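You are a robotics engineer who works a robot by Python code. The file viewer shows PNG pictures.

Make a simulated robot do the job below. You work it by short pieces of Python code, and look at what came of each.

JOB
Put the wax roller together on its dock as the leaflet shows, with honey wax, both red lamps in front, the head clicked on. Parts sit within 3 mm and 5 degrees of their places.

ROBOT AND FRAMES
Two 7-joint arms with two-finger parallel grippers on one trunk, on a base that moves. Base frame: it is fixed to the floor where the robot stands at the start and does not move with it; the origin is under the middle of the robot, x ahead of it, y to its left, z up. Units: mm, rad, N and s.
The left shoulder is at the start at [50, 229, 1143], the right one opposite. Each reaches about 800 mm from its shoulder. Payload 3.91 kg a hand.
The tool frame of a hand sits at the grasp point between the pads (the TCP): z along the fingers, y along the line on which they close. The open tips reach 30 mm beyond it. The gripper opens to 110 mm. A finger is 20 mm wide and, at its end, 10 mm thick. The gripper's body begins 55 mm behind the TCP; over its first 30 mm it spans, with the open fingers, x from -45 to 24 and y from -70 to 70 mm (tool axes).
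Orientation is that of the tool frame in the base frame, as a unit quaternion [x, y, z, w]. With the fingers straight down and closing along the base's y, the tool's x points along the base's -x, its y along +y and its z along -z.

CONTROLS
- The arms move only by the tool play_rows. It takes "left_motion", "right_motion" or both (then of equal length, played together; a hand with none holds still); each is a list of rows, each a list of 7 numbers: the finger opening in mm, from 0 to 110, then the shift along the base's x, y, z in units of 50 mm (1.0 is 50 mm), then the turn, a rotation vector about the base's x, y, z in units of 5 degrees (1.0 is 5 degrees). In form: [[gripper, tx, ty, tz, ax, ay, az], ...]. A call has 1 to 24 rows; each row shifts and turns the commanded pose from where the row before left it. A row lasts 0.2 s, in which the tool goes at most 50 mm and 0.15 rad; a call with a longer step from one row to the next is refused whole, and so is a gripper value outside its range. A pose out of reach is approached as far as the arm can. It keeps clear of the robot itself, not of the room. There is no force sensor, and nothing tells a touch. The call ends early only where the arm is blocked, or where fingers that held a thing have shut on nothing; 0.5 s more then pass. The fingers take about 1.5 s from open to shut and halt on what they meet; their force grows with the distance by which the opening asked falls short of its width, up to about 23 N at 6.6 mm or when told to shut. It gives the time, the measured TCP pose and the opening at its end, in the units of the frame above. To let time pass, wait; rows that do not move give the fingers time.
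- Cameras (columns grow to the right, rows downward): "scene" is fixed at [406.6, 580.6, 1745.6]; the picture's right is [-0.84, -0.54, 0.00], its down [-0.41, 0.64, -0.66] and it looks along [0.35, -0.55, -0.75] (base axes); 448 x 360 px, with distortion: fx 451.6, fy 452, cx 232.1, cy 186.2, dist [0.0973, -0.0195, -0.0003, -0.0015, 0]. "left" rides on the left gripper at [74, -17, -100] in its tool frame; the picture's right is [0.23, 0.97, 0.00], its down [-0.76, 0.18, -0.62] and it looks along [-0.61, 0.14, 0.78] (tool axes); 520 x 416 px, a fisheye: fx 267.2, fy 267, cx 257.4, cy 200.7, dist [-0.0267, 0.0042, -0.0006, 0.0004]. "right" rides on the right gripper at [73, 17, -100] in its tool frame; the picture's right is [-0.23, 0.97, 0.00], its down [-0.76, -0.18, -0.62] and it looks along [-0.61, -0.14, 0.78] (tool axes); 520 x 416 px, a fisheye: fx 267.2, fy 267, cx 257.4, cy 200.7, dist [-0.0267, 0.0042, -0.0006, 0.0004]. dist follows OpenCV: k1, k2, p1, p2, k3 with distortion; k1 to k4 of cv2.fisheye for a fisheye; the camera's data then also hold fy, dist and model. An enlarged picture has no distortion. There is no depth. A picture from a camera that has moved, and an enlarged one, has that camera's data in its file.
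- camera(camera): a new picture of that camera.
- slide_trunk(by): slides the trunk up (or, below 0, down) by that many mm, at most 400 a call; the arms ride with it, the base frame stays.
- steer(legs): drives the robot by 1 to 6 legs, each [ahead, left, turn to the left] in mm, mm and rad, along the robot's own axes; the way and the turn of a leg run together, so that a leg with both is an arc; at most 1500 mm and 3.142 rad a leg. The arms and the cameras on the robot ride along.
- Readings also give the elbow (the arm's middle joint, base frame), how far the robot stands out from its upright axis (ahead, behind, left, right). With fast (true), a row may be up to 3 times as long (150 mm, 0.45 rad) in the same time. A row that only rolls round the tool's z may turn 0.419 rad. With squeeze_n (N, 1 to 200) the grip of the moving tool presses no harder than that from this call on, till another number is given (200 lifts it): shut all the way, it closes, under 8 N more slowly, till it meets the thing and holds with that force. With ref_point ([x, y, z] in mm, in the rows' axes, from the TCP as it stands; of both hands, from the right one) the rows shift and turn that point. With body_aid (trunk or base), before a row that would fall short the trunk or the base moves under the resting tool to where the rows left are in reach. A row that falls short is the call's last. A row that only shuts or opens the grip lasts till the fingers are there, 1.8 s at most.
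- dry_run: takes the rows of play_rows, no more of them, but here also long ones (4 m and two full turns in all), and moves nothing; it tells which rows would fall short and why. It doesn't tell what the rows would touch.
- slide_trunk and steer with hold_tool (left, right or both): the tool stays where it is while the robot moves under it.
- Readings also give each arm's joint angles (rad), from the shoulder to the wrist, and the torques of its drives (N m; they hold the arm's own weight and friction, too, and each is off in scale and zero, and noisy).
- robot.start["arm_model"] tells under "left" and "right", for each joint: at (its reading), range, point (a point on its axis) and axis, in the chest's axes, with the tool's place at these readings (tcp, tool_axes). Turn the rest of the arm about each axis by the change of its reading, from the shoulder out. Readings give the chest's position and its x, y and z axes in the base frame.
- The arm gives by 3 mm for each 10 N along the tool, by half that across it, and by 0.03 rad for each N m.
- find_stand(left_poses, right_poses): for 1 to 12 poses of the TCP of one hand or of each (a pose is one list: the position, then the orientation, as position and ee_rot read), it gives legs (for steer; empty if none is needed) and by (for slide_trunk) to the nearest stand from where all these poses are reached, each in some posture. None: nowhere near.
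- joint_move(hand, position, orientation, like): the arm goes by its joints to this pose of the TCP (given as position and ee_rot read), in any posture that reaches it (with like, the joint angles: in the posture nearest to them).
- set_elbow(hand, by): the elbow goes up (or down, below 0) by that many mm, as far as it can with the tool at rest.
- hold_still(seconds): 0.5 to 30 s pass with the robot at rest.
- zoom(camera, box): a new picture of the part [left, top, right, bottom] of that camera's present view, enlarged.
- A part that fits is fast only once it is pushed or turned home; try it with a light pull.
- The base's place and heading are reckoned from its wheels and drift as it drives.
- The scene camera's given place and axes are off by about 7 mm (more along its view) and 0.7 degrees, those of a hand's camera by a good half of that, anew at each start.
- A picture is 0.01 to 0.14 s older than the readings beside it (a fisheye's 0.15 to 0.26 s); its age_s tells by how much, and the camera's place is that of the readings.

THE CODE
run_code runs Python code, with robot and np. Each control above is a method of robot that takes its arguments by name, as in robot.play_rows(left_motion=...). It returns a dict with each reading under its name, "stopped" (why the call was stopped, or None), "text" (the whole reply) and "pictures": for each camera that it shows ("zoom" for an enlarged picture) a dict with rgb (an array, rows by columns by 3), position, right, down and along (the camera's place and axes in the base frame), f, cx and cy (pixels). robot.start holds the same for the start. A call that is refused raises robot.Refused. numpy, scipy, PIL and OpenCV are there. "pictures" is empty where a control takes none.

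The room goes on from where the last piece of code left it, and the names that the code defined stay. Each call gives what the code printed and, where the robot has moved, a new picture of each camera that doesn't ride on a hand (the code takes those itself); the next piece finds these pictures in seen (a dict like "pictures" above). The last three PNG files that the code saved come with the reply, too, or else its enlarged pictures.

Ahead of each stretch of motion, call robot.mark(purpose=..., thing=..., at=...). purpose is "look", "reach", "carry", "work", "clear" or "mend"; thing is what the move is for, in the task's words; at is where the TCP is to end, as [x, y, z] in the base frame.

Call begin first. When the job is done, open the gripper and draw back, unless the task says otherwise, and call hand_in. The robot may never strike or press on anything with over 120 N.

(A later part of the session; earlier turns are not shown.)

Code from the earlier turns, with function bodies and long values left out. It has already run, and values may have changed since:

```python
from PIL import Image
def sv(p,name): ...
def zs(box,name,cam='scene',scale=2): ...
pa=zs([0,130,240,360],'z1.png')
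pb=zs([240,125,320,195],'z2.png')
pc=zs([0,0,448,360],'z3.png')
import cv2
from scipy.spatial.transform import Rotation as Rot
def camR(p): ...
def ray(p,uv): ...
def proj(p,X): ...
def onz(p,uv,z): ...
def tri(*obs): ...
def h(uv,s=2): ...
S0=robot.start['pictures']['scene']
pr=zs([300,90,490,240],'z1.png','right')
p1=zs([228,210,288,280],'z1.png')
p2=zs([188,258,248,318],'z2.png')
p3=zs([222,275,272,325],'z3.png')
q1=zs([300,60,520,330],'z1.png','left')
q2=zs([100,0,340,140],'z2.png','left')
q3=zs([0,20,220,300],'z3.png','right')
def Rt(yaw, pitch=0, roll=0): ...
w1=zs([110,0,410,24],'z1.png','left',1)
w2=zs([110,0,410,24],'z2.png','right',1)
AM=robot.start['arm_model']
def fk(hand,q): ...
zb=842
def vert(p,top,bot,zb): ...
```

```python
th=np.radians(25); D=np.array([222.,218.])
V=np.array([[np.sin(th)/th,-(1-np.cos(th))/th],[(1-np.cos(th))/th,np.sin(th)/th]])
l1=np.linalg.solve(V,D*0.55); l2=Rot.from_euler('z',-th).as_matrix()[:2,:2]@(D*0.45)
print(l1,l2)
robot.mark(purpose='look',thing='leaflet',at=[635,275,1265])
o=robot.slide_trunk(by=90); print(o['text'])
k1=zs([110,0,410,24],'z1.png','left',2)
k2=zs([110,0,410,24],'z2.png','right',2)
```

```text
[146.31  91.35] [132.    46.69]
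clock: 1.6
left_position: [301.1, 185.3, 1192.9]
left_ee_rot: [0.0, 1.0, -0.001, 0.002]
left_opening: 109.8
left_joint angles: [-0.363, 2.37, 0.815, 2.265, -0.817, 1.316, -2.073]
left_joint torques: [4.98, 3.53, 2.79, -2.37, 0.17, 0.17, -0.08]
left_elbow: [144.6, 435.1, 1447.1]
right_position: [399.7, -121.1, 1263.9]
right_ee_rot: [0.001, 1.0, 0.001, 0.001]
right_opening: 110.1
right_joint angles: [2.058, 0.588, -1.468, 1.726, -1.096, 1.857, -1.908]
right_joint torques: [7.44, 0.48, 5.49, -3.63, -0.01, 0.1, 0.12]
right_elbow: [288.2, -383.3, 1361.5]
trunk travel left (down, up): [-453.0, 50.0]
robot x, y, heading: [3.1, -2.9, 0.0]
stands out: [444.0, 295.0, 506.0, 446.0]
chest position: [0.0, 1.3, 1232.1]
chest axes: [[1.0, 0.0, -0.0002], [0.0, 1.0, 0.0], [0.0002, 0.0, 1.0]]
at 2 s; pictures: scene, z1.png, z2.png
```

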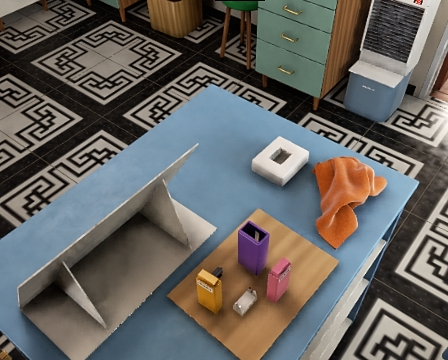

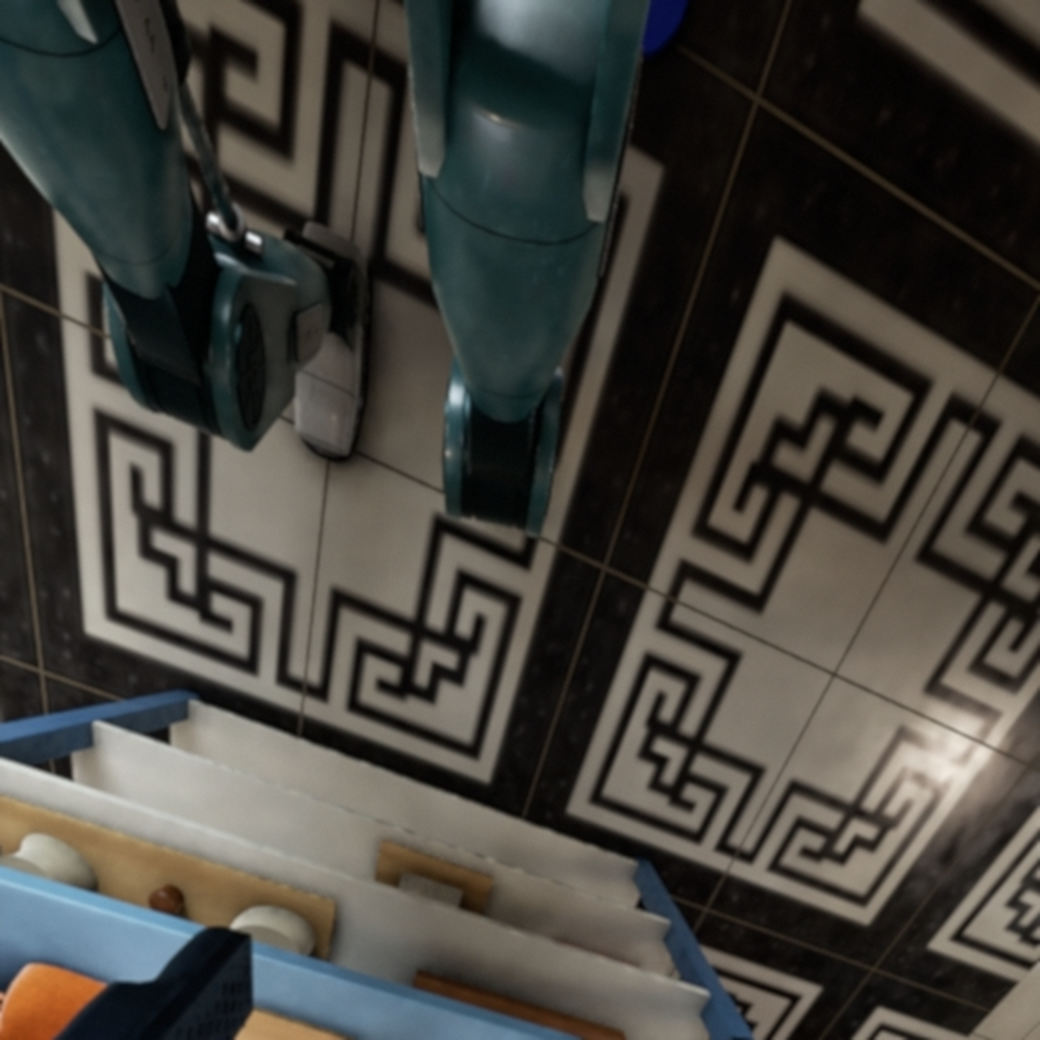

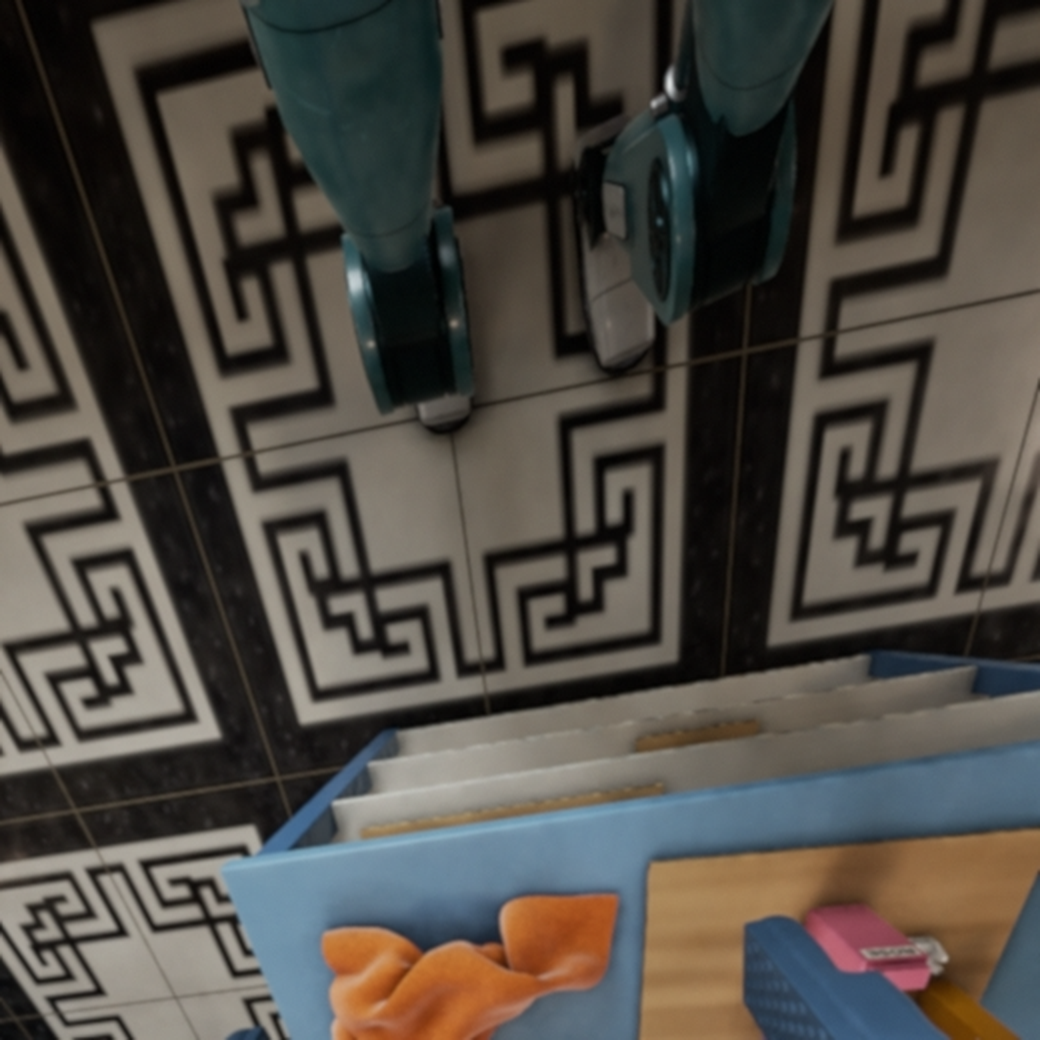

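```python
kn,e=tri((k1,h((250,449))),(k2,h((470,392)))); print('knee R inner',kn,e)
ko=onz(k2,h((383,412)),kn[2]); print('knee R outer',ko); print('toe',onz(k2,h((443,432)),0))
kw=np.array([225,215])+Rot.from_euler('z',th).as_matrix()[:2,:2]@ko[:2]; gap=(513-0.075*(487-kw[1]))-kw[0]; print(kw,'gap',gap)
if gap>25:
    o=robot.steer(legs=[[float(l1[0]),float(l1[1]),float(th)],[float(l2[0]),float(l2[1]),0.0]]); print(o['text'])
    R1=robot.camera(camera='right')['pictures']['right']; sv(R1,'r.png')
    L1=robot.camera(camera='left')['pictures']['left']; sv(L1,'l.png')
```

```text
knee R inner [154.38 -93.68 480.57] [5.7, 5.7]
knee R outer [ 141.91 -180.98  480.57]
toe [  81.65 -142.      0.  ]
[430.1  110.95] gap 54.6974452474721
clock: 8.1
left_position: [388.5, 481.6, 1194.5]
left_ee_rot: [-0.214, 0.977, 0.0, 0.001]
left_opening: 109.8
left_joint angles: [-0.361, 2.37, 0.815, 2.264, -0.817, 1.318, -2.075]
left_joint torques: [4.89, 3.18, 2.73, -2.23, 0.07, 0.05, -0.02]
left_elbow: [142.7, 639.7, 1447.1]
right_position: [607.3, 245.7, 1265.6]
right_ee_rot: [-0.213, 0.977, 0.001, 0.001]
right_opening: 110.1
right_joint angles: [2.058, 0.586, -1.468, 1.724, -1.094, 1.859, -1.908]
right_joint torques: [7.16, 0.91, 5.31, -3.38, -0.11, -0.03, 0.14]
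right_elbow: [617.0, -41.8, 1363.3]
trunk travel left (down, up): [-453.0, 50.0]
robot x, y, heading: [191.9, 187.7, 0.432]
stands out: [444.0, 295.0, 506.0, 446.0]
chest position: [193.0, 188.2, 1234.5]
chest axes: [[0.9082, 0.4186, 0.0], [-0.4186, 0.9082, 0.0], [0.0, 0.0, 1.0]]
stopped in leg 2: the robot was blocked (the scanner: something stands in the base's way); the commanded pose is now the measured one
at 8 s; pictures: scene, r.png, l.png
```

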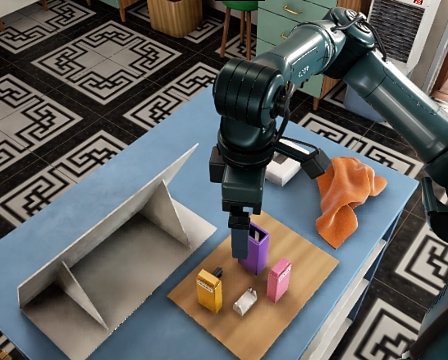

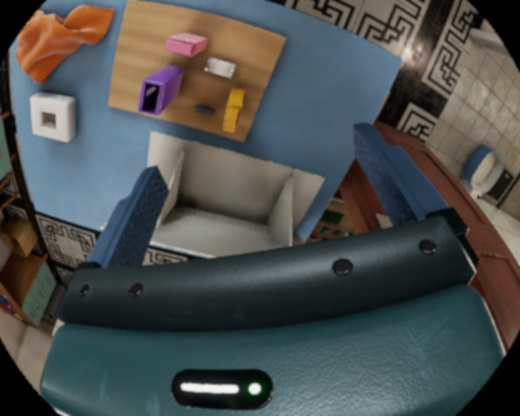

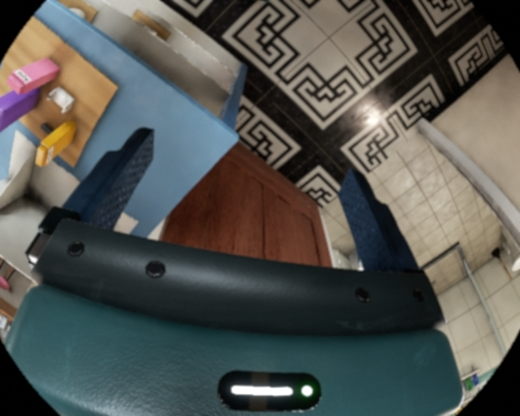

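```python
ST={'o':o}
PICS={}
def pose(hand='right',o=None):
    o=o or ST['o']; return np.array(o[hand+'_position'],float),Rot.from_quat(o[hand+'_ee_rot'])
def shot(key,cam,X=None,size=90,box=None,name=None,scale=2):
    if box is None:
        c=robot.camera(camera=cam)['pictures'][cam] if cam!='scene' else S0
        u,v=proj(c,X)[0]; W,H=(448,360) if cam=='scene' else (520,416)
        u=np.clip(u,size/2,W-size/2); v=np.clip(v,size/2,H-size/2)
        box=[int(round(u-size/2)),int(round(v-size/2)),int(round(u+size/2)),int(round(v+size/2))]
    p=dict(robot.zoom(camera=cam,box=box)['pictures']['zoom']); p['cam']=cam
    if cam!='scene': p['tool']=pose(cam)
    PICS[key]=p
    if name:
        im=Image.fromarray(p['rgb']); im.resize((im.width*scale,im.height*scale),Image.LANCZOS).save(name)
    return p
for k,p in dict(s_hous=p1,s_honey=p2,s_head=p3,s_dock=pb,s_all=pc,s_leaf=pa).items(): p=dict(p); p['cam']='scene'; PICS[k]=p
shot('r1_parts','right',box=[130,20,260,140],name='z1.png')
shot('r1_dock','right',box=[20,82,90,152],name='z2.png')
shot('l1_parts','left',box=[0,50,100,180],name='z3.png')
shot('r1_hous','right',box=[125,55,195,125]); shot('r1_small','right',box=[180,52,264,136])
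print([ (k,PICS[k]['f']) for k in PICS])
```

```text
[('s_hous', 2327.0), ('s_honey', 2735.3), ('s_head', 3295.0), ('s_dock', 2316.2), ('s_all', 456.7), ('s_leaf', 711.6), ('r1_parts', 760.2), ('r1_dock', 740.8), ('l1_parts', 253.0), ('r1_hous', 1339.5), ('r1_small', 1285.3)]
at 8 s; pictures: z1.png, z2.png, z3.png
```

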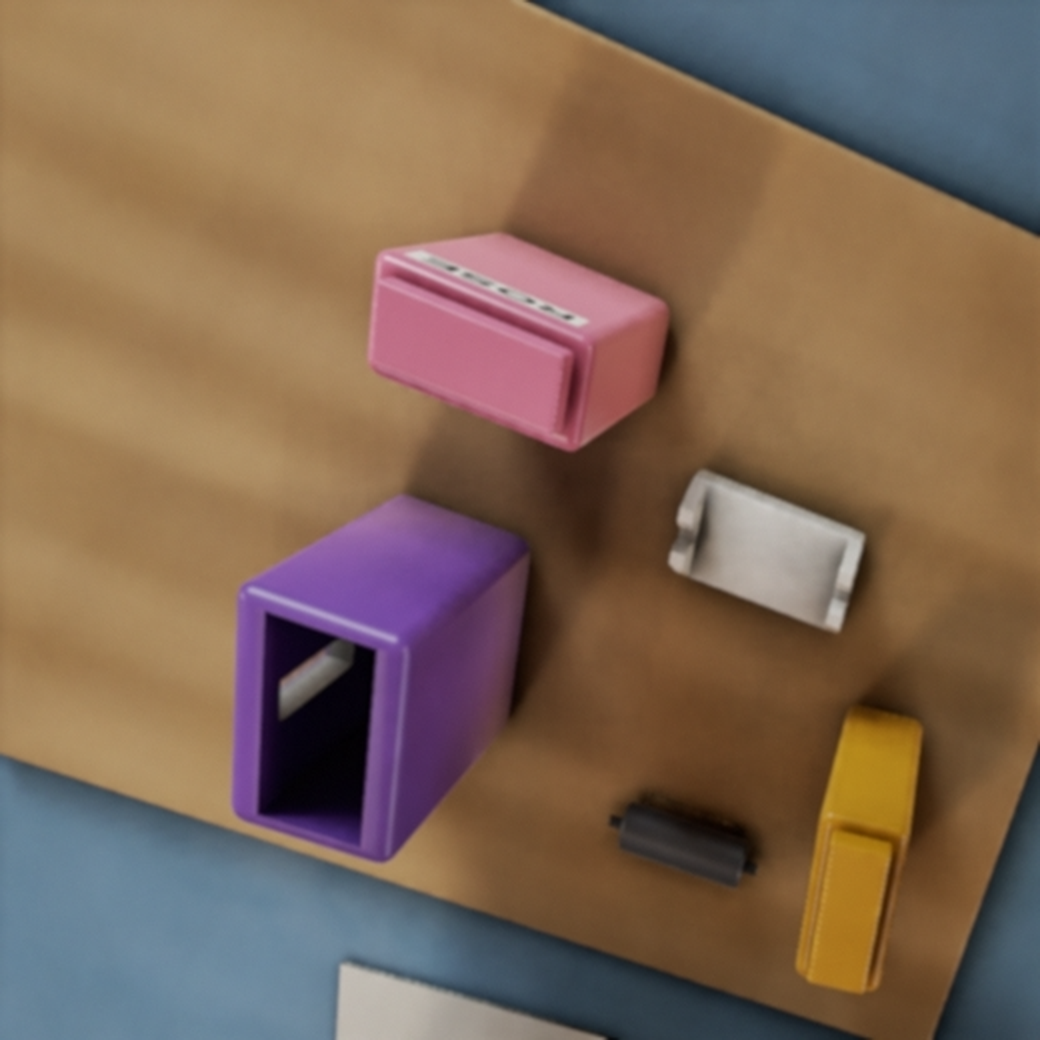

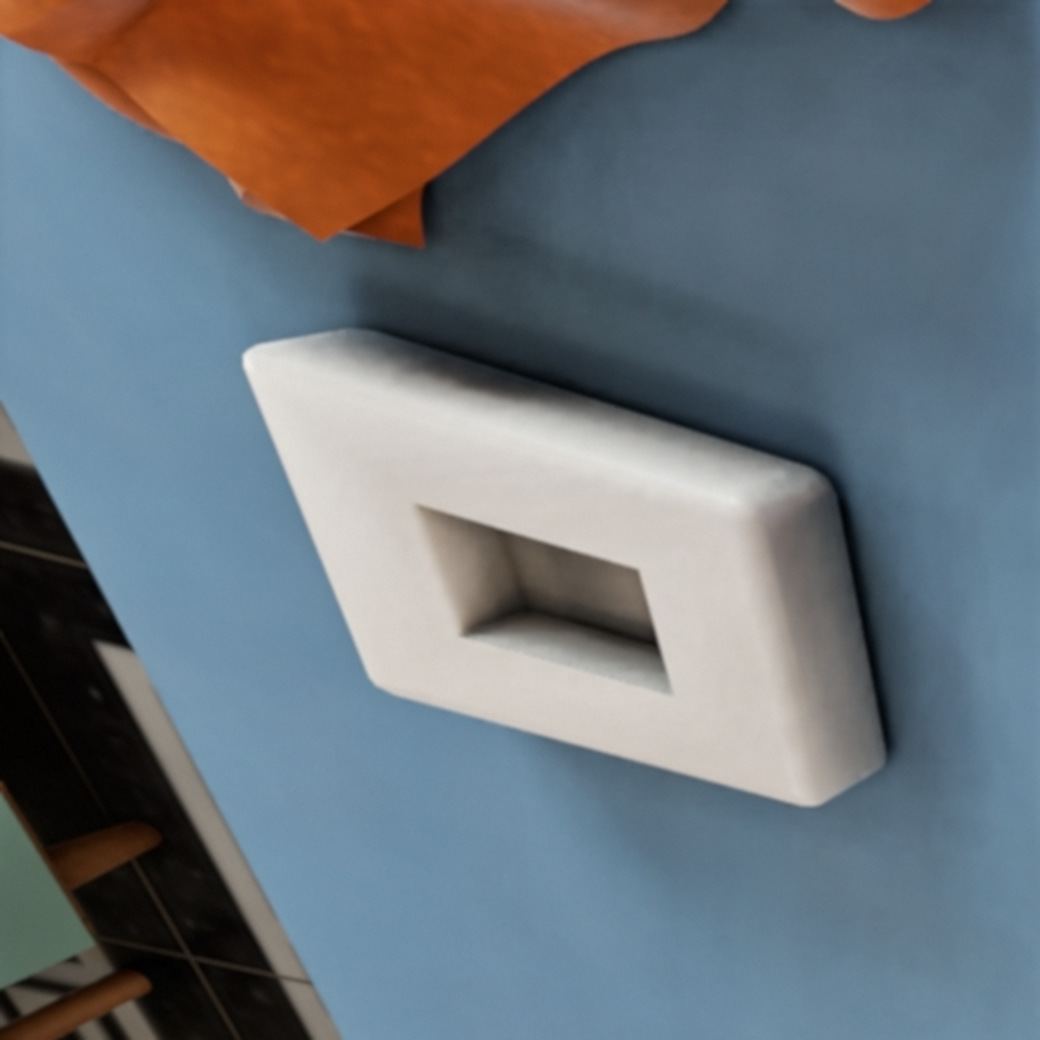

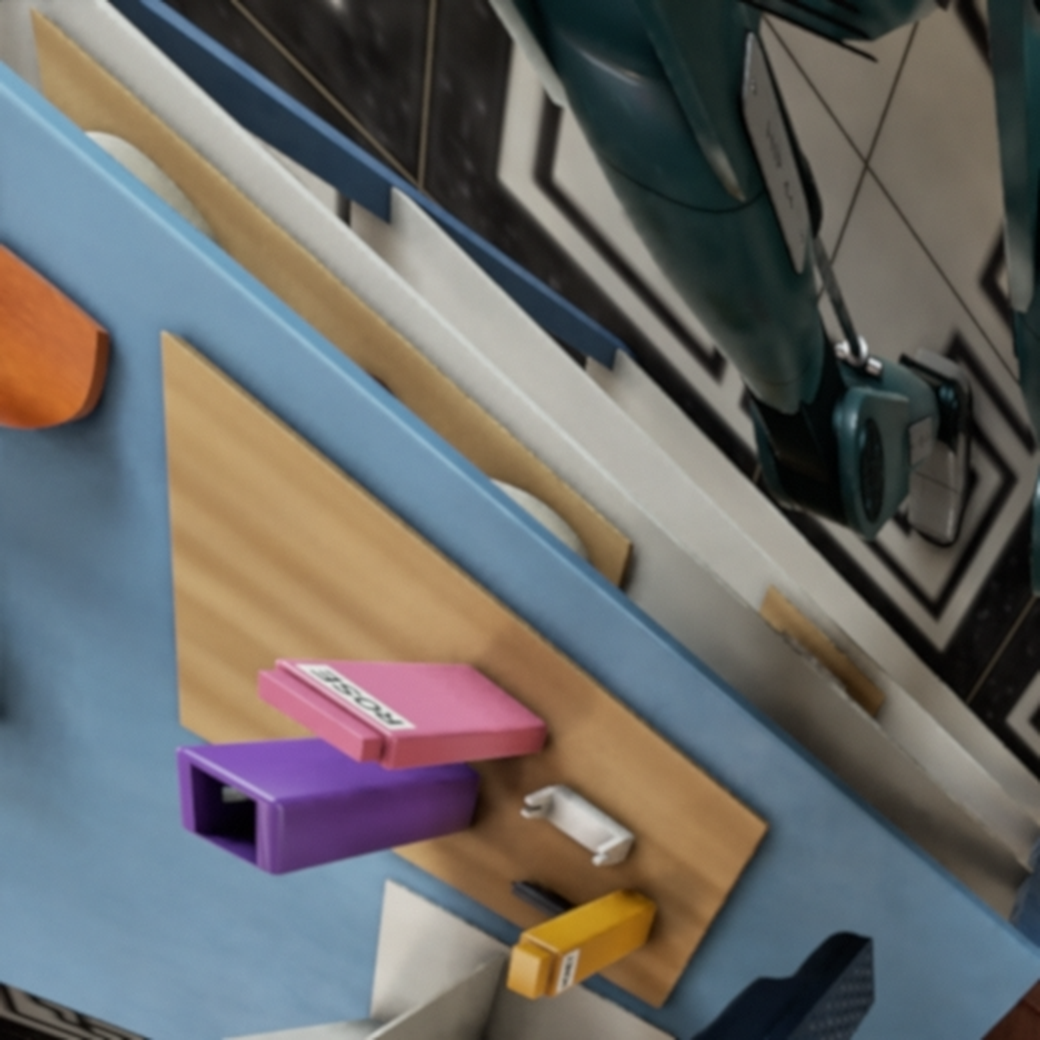

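```python
from scipy.spatial.transform import Slerp
CMD={'right':[*pose('right'),110.0],'left':[*pose('left'),110.0]}
def yaw_of(R):
    x=R.apply([1,0,0]); return np.degrees(np.arctan2(-x[1],-x[0]))
def rows_from(poses,hand='right'):
    p,R,g=CMD[hand]; rows=[]
    for P,Q,G in poses:
        rows.append([float(G)]+[float(v) for v in (np.array(P)-p)/50]+[float(v) for v in np.degrees((Q*R.inv()).as_rotvec())/5]); p,R=np.array(P,float),Q
    return rows
def path(pts,yaws,grips,step=42,rstep=8.3,smooth=25,ease=True,n=None):
    """pts: waypoints (first = now); corners rounded over about `smooth` mm; yaw and grip given at each waypoint"""
    A=np.column_stack([np.array(pts,float),yaws,grips])
    def met(A):
        d=np.diff(A,axis=0); return np.r_[0,np.cumsum(np.maximum(np.maximum(np.linalg.norm(d[:,:3],axis=1)/step,abs(d[:,3])/rstep),1e-9))]
    s=met(A); u=np.linspace(0,s[-1],800); B=np.column_stack([np.interp(u,s,A[:,i]) for i in range(5)])
    k=int(min(300,smooth/step/(u[1]-u[0])))
    if k>1 and len(A)>2:
        Pd=np.vstack([2*B[0]-B[k:0:-1],B,2*B[-1]-B[-2:-k-2:-1]]); w=np.ones(2*k+1)/(2*k+1)
        B=np.column_stack([np.convolve(Pd[:,i],w,'valid') for i in range(5)])
    s=met(B); L=s[-1]
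    if ease and L>1.2:
        m=n or int(np.ceil(L+1.0)); w=np.ones(m); w[0]=0.55; w[-1]=0.45
    else:
        m=n or int(np.ceil(L)); w=np.ones(m)
    t=np.cumsum(w)/w.sum()*L
    C=np.column_stack([np.interp(t,s,B[:,i]) for i in range(5)])
    return [(c[:3],Rt(c[3]),float(np.clip(c[4],0,110))) for c in C]
def brief(o,hand='right'):
    p,R=pose(hand,o); c=CMD[hand]
    print('t',o['clock'],'pos',p,'err',p-c[0],'roterr(deg)',np.degrees((R*c[1].inv()).as_rotvec()),'open',o[hand+'_opening'],'stop',o['stopped'])
    print('   q',o[hand+'_joint angles'],'tau',o[hand+'_joint torques'],'elbow',o[hand+'_elbow'],'chest',o['chest position'])
def play(poses,hand='right',**kw):
    for i in range(0,len(poses),24):
        ch=poses[i:i+24]
        o=robot.play_rows(**{hand+'_motion':rows_from(ch,hand)},**kw); ST['o']=o
        CMD[hand]=[np.array(ch[-1][0],float),ch[-1][1],ch[-1][2]]
        if o['stopped']:
            print(o['text']); CMD[hand]=[*pose(hand),ch[-1][2]]; break
    brief(o,hand); return o
def dry(poses,hand='right'):
    if len(poses)>24:
        idx=np.unique(np.round(np.linspace(0,len(poses)-1,24)).astype(int)); poses=[poses[i] for i in idx]
    print(robot.dry_run(**{hand+'_motion':rows_from(poses,hand)})['text'])
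y0=yaw_of(CMD['right'][1]); print(y0)
P=path([CMD['right'][0],[900,135,1180]],[y0,-178],[110,110],rstep=8.5,ease=False)
print(len(P)); dry(P)
shot('l1_leaf','left',box=[0,120,90,270],name='z1.png')
print(proj(PICS['l1_leaf'],[[833,46,1100],[878,460,1100],[789,51,840]])*2)
```

```text
24.597606136351367
24
every row is in reach
[[-932.66  567.62]
 [1002.88 1155.77]
 [ 316.69   82.83]]
at 8 s; pictures: scene, z1.png
```

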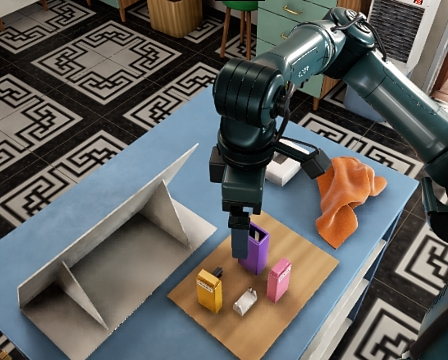

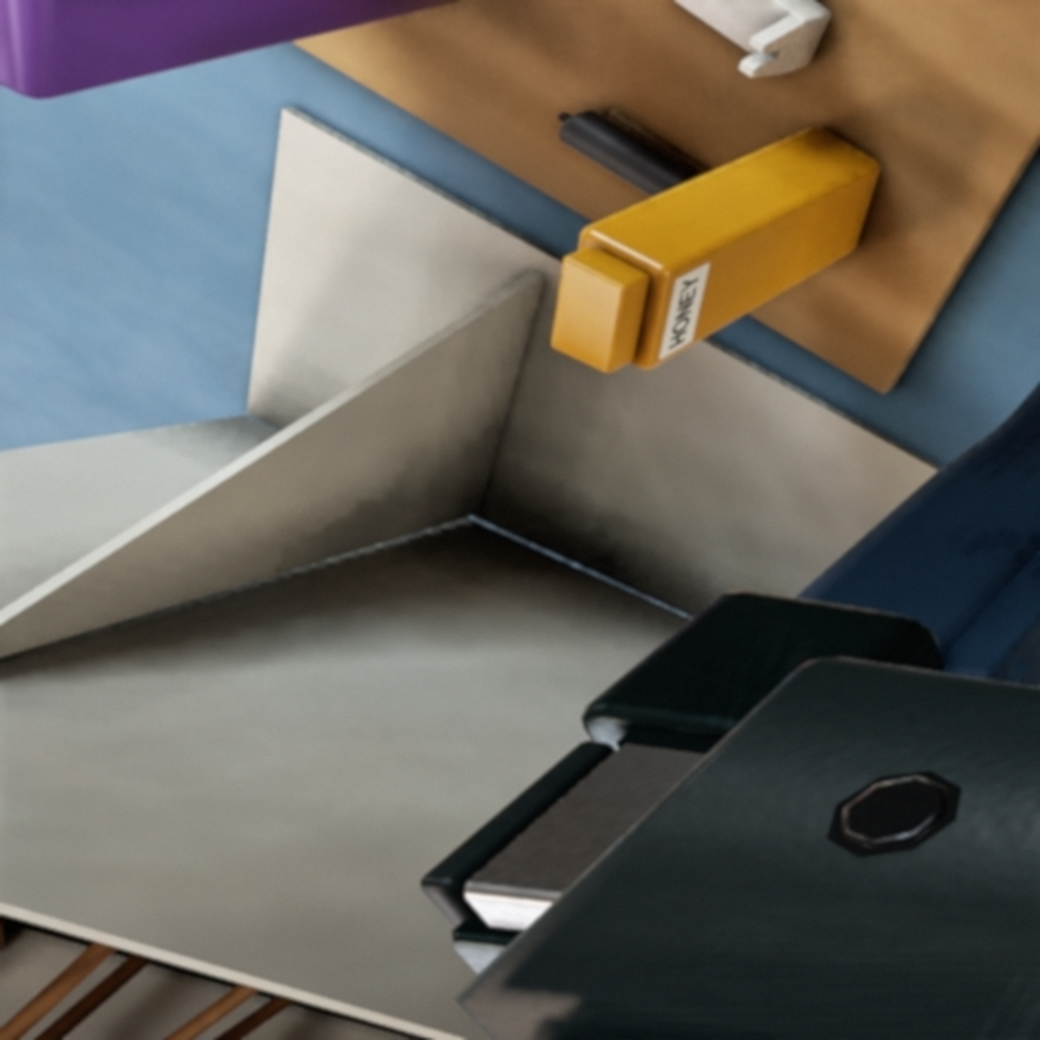

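```python
best=[]
for t in np.linspace(0,1,101):
    uv=np.array(h((612,43)))*(1-t)+np.array(h((64,487)))*t
    X,e=tri((pa,uv),(PICS['l1_leaf'],h((200,972)))); best.append((e[0],X))
e,X=min(best,key=lambda a:a[0]); print('top edge point',X,e)
if X[2]<1120:
    robot.mark(purpose='look',thing='leaflet',at=[900,135,1180])
    play(P)
    R2=robot.camera(camera='right')['pictures']['right']; Image.fromarray(R2['rgb']).rotate(180).resize((1040,832),Image.LANCZOS).save('r.png')
```

```text
top edge point [ 840.48  248.96 1119.29] 0.5
t 13.3 pos [ 900.3  134.1 1178.2] err [ 0.3 -0.9 -1.8] roterr(deg) [ 0.23  0.12 -0.17] open 110.1 stop None
   q [1.923, 0.454, -2.005, 0.572, -1.169, 1.693, 0.473] tau [10.93, 0.32, 2.95, -2.7, -0.26, -0.07, 0.14] elbow [631.2, 7.2, 1325.1] chest [195.0, 188.8, 1233.9]
at 13 s; pictures: scene, r.png
```

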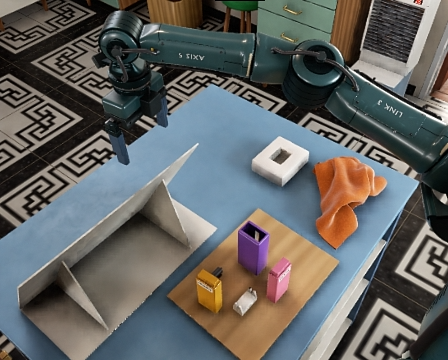

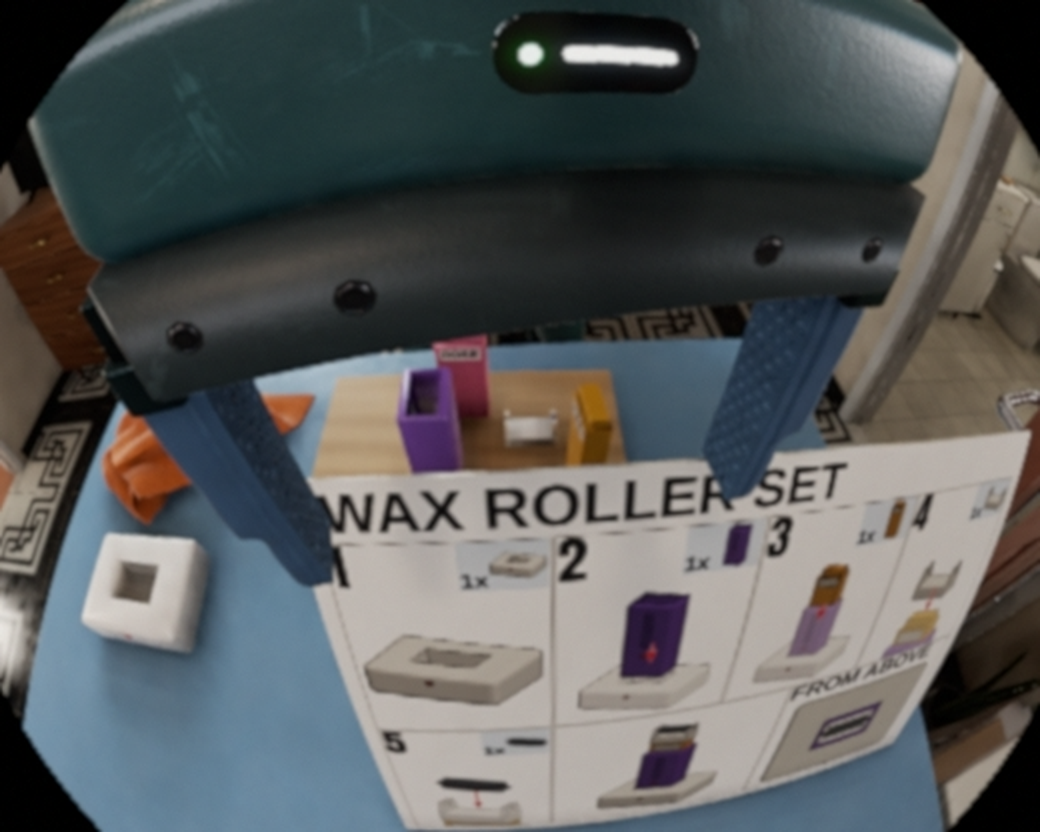

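```python
TL=np.array([822,50,1118.]); ex=np.array([0.112,0.994,0]); ey=np.array([0.497,-0.056,-0.866])
def panel(key,u0,u1,v0,v1,size=110,k=5):
    C=TL+ex*(u0+u1)/2+ey*(v0+v1)/2
    u,v=proj(R2,C)[0]
    hw=min(size/2,u,520-u); hh=min(size/2,v,416-v)
    p=shot(key,'right',box=[int(u-hw),int(v-hh),int(u+hw),int(v+hh)])
    U,V_=np.meshgrid(np.arange(u0,u1,1/k),np.arange(v0,v1,1/k))
    X=TL+U[...,None]*ex+V_[...,None]*ey
    m=proj(p,X.reshape(-1,3)).reshape(U.shape+(2,)).astype(np.float32)
    return cv2.remap(p['rgb'],m[...,0],m[...,1],cv2.INTER_CUBIC)
a=[panel('lf%d'%i,10+i*100,125+i*100,35,185,size=s) for i,s in enumerate((130,120,95,80))]
b=[panel('lg%d'%i,u0,u1,170,315,size=s) for i,(u0,u1,s) in enumerate(((10,125,100),(115,275,110),(260,420,95)))]
Image.fromarray(np.hstack(a[:2])).save('z1.png'); Image.fromarray(np.hstack(a[2:])).save('z2.png'); Image.fromarray(np.hstack(b)).save('z3.png')
```

```text
at 13 s; pictures: z1.png, z2.png
```

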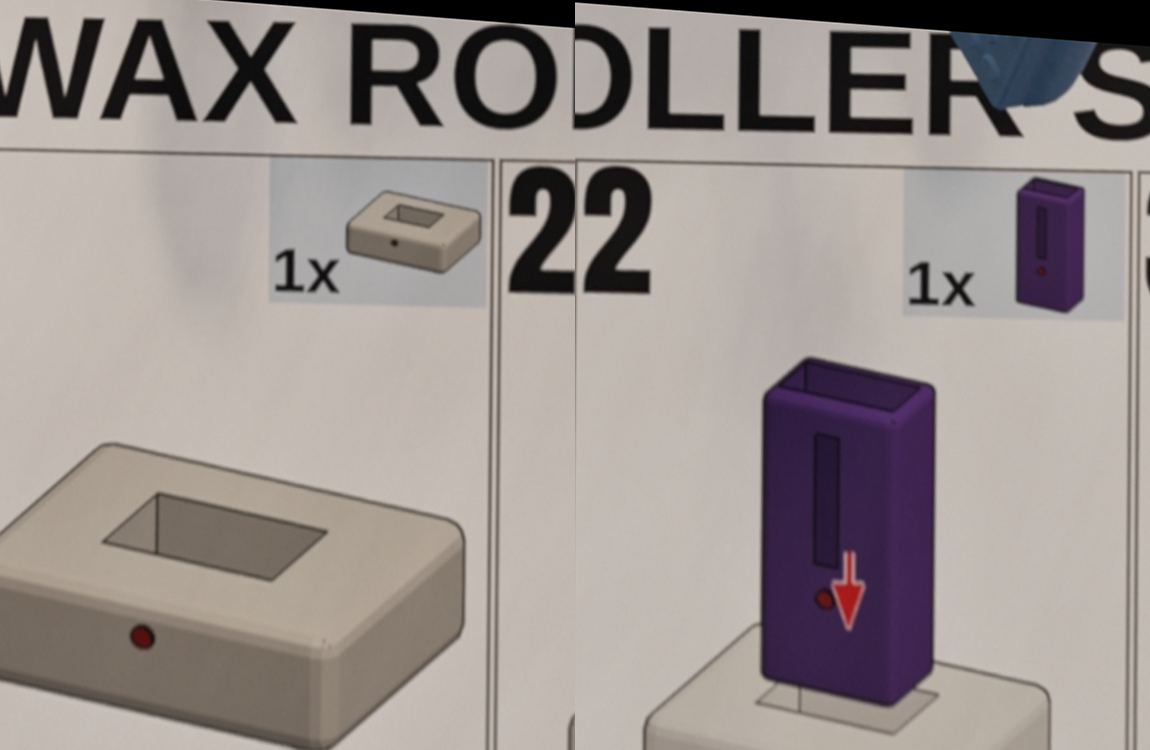

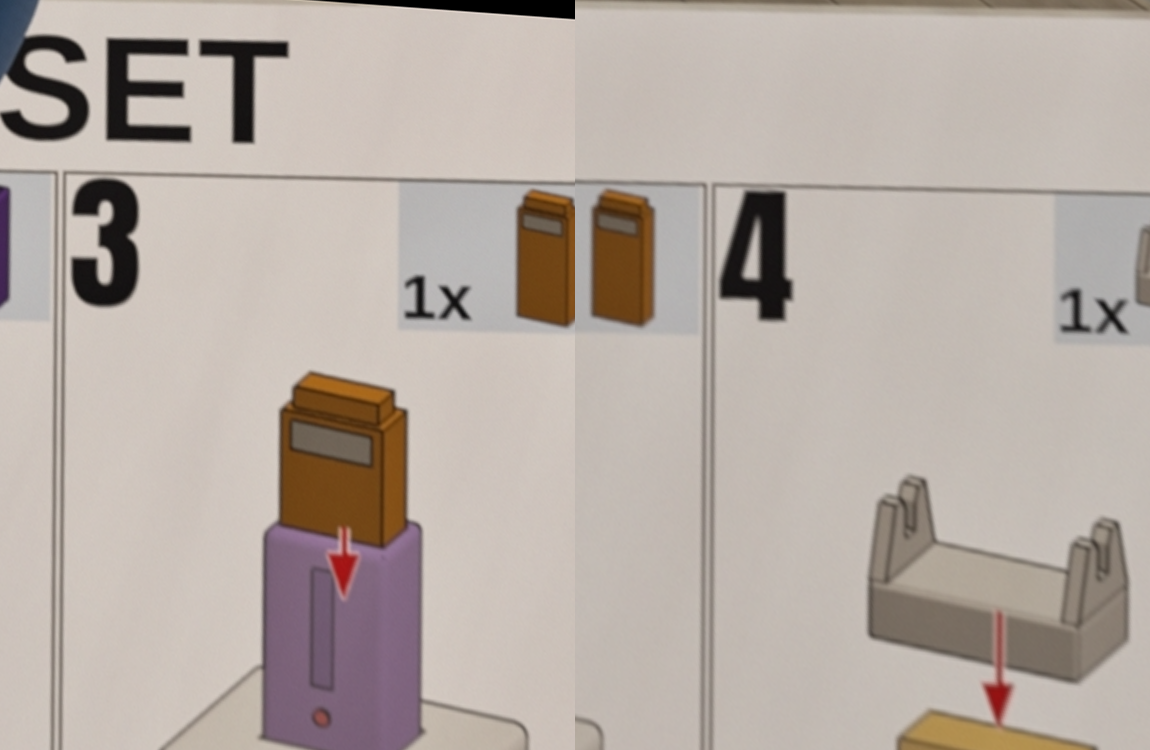

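```python
b=[panel('lh%d'%i,u0,u1,v0,v1,size=s,k=5) for i,(u0,u1,v0,v1,s) in enumerate(((-10,115,215,365,100),(335,450,80,230,80)))]
Image.fromarray(np.hstack(b)).save('z1.png')
Image.fromarray(panel('lh2',120,270,215,370,size=90,k=6)).save('z2.png')
Image.fromarray(panel('lh3',280,470,215,380,size=90,k=5)).save('z3.png')
```

```text
at 13 s; pictures: z1.png, z2.png, z3.png
```

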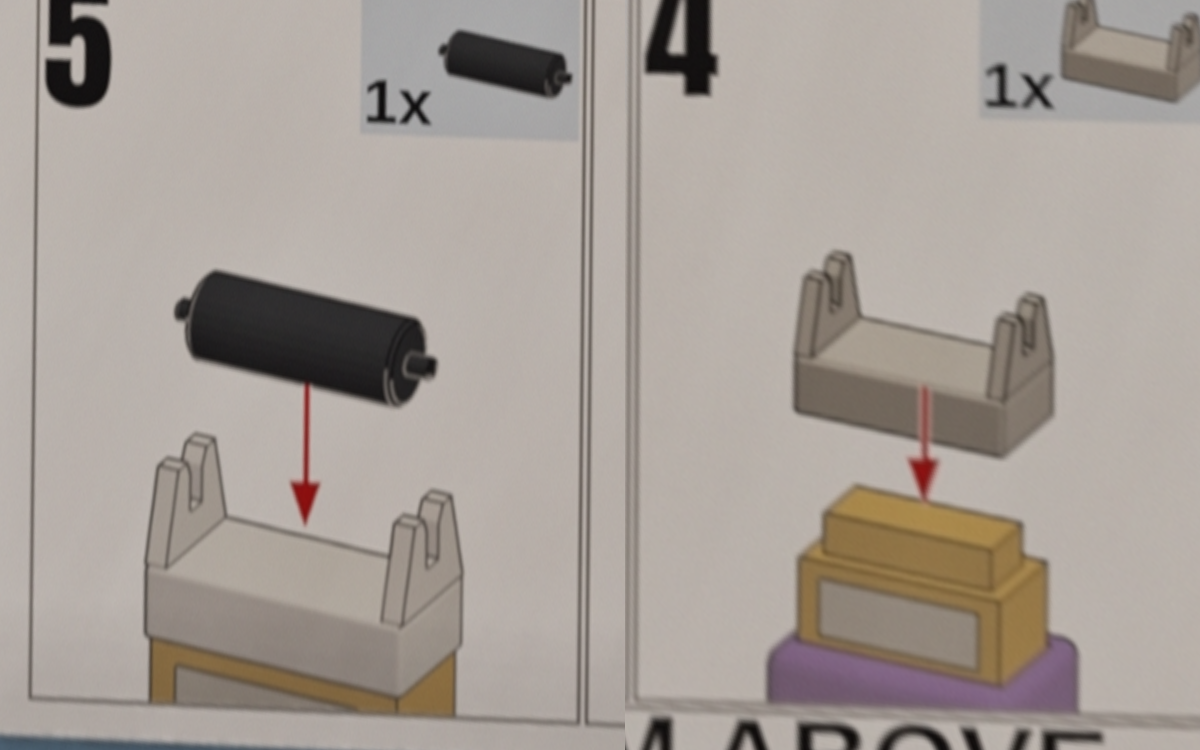

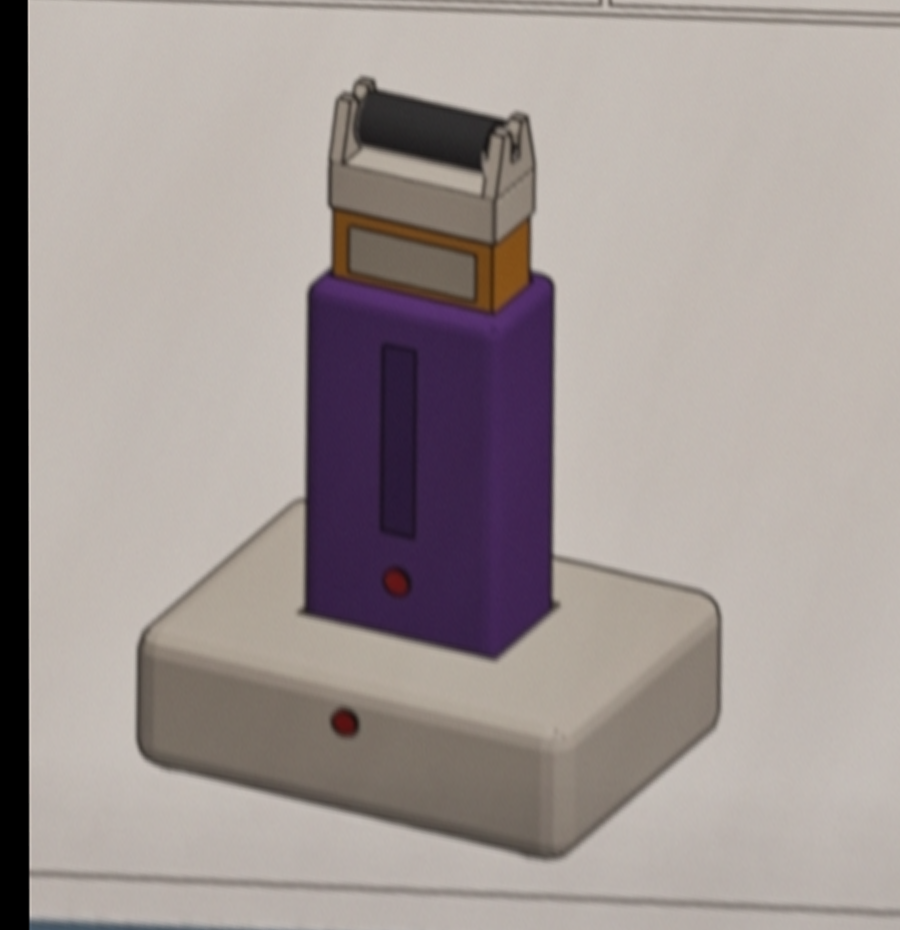

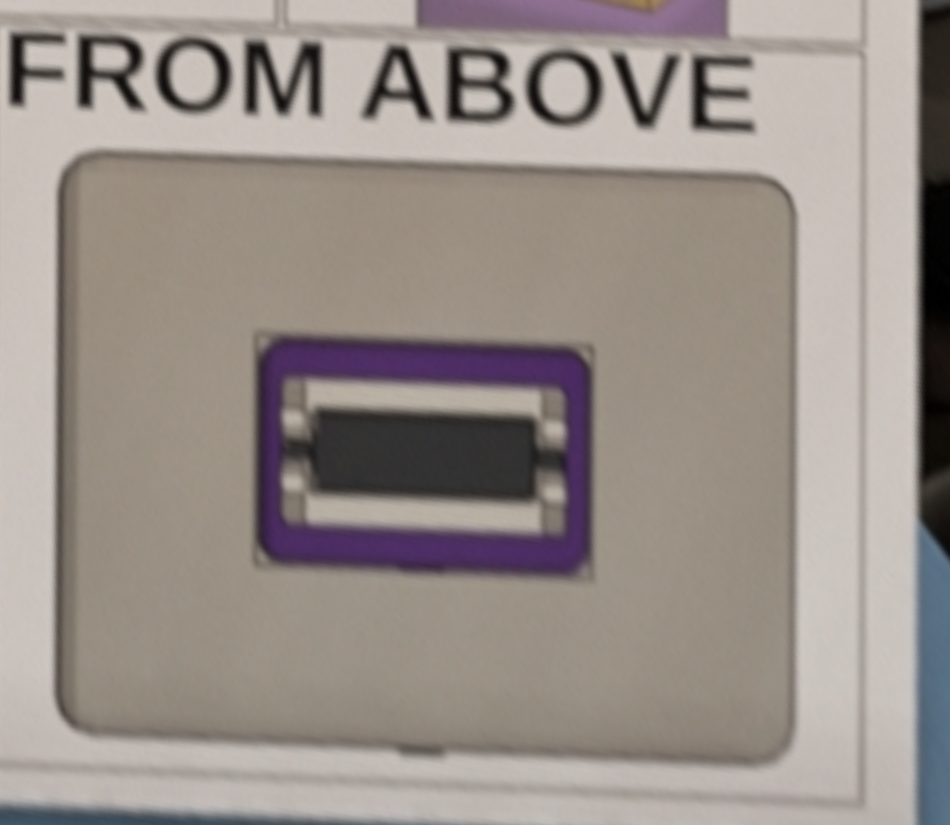

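```python
shot('r2_dock','right',box=[415,88,480,153],name='z1.png')
shot('r2_parts','right',box=[205,165,330,255],name='z2.png')
shot('r2_hous','right',box=[262,175,342,255],name='z3.png')
shot('r2_small','right',box=[200,165,280,245])
p=dict(R2); p['cam']='right'; p['tool']=pose(); PICS['R2']=p
for k in ('r1_parts','r2_dock','r2_parts'):
    p=PICS[k]; t,R=p['tool']; print(k,R.inv().apply(p['position']-t),'\n',(R.inv().as_matrix()@camR(p)).round(4).tolist(),p['f'],p['cx'],p['cy'])
print(ST['o']['right_ee_rot'],ST['o']['right_position'],PICS['r2_dock']['right'].tolist())
```

```text
r1_parts [  74.49   17.1  -101.25] 
 [[-0.227, -0.7625, -0.6058], [0.9739, -0.1779, -0.141], [-0.0002, -0.622, 0.783]] 760.2 500.5 696.0
r2_dock [  74.71   16.3  -101.41] 
 [[-0.2264, -0.7613, -0.6075], [0.974, -0.1777, -0.1402], [-0.0012, -0.6235, 0.7818]] 910.9 -625.6 644.8
r2_parts [  74.71   16.3  -101.41] 
 [[-0.2264, -0.7613, -0.6075], [0.974, -0.1777, -0.1402], [-0.0012, -0.6235, 0.7818]] 1071.1 216.2 220.4
[1.0, 0.016, -0.001, -0.002] [900.3, 134.1, 1178.2] [-0.1951, -0.9808, -0.0023]
at 13 s; pictures: z1.png, z2.png, z3.png
```

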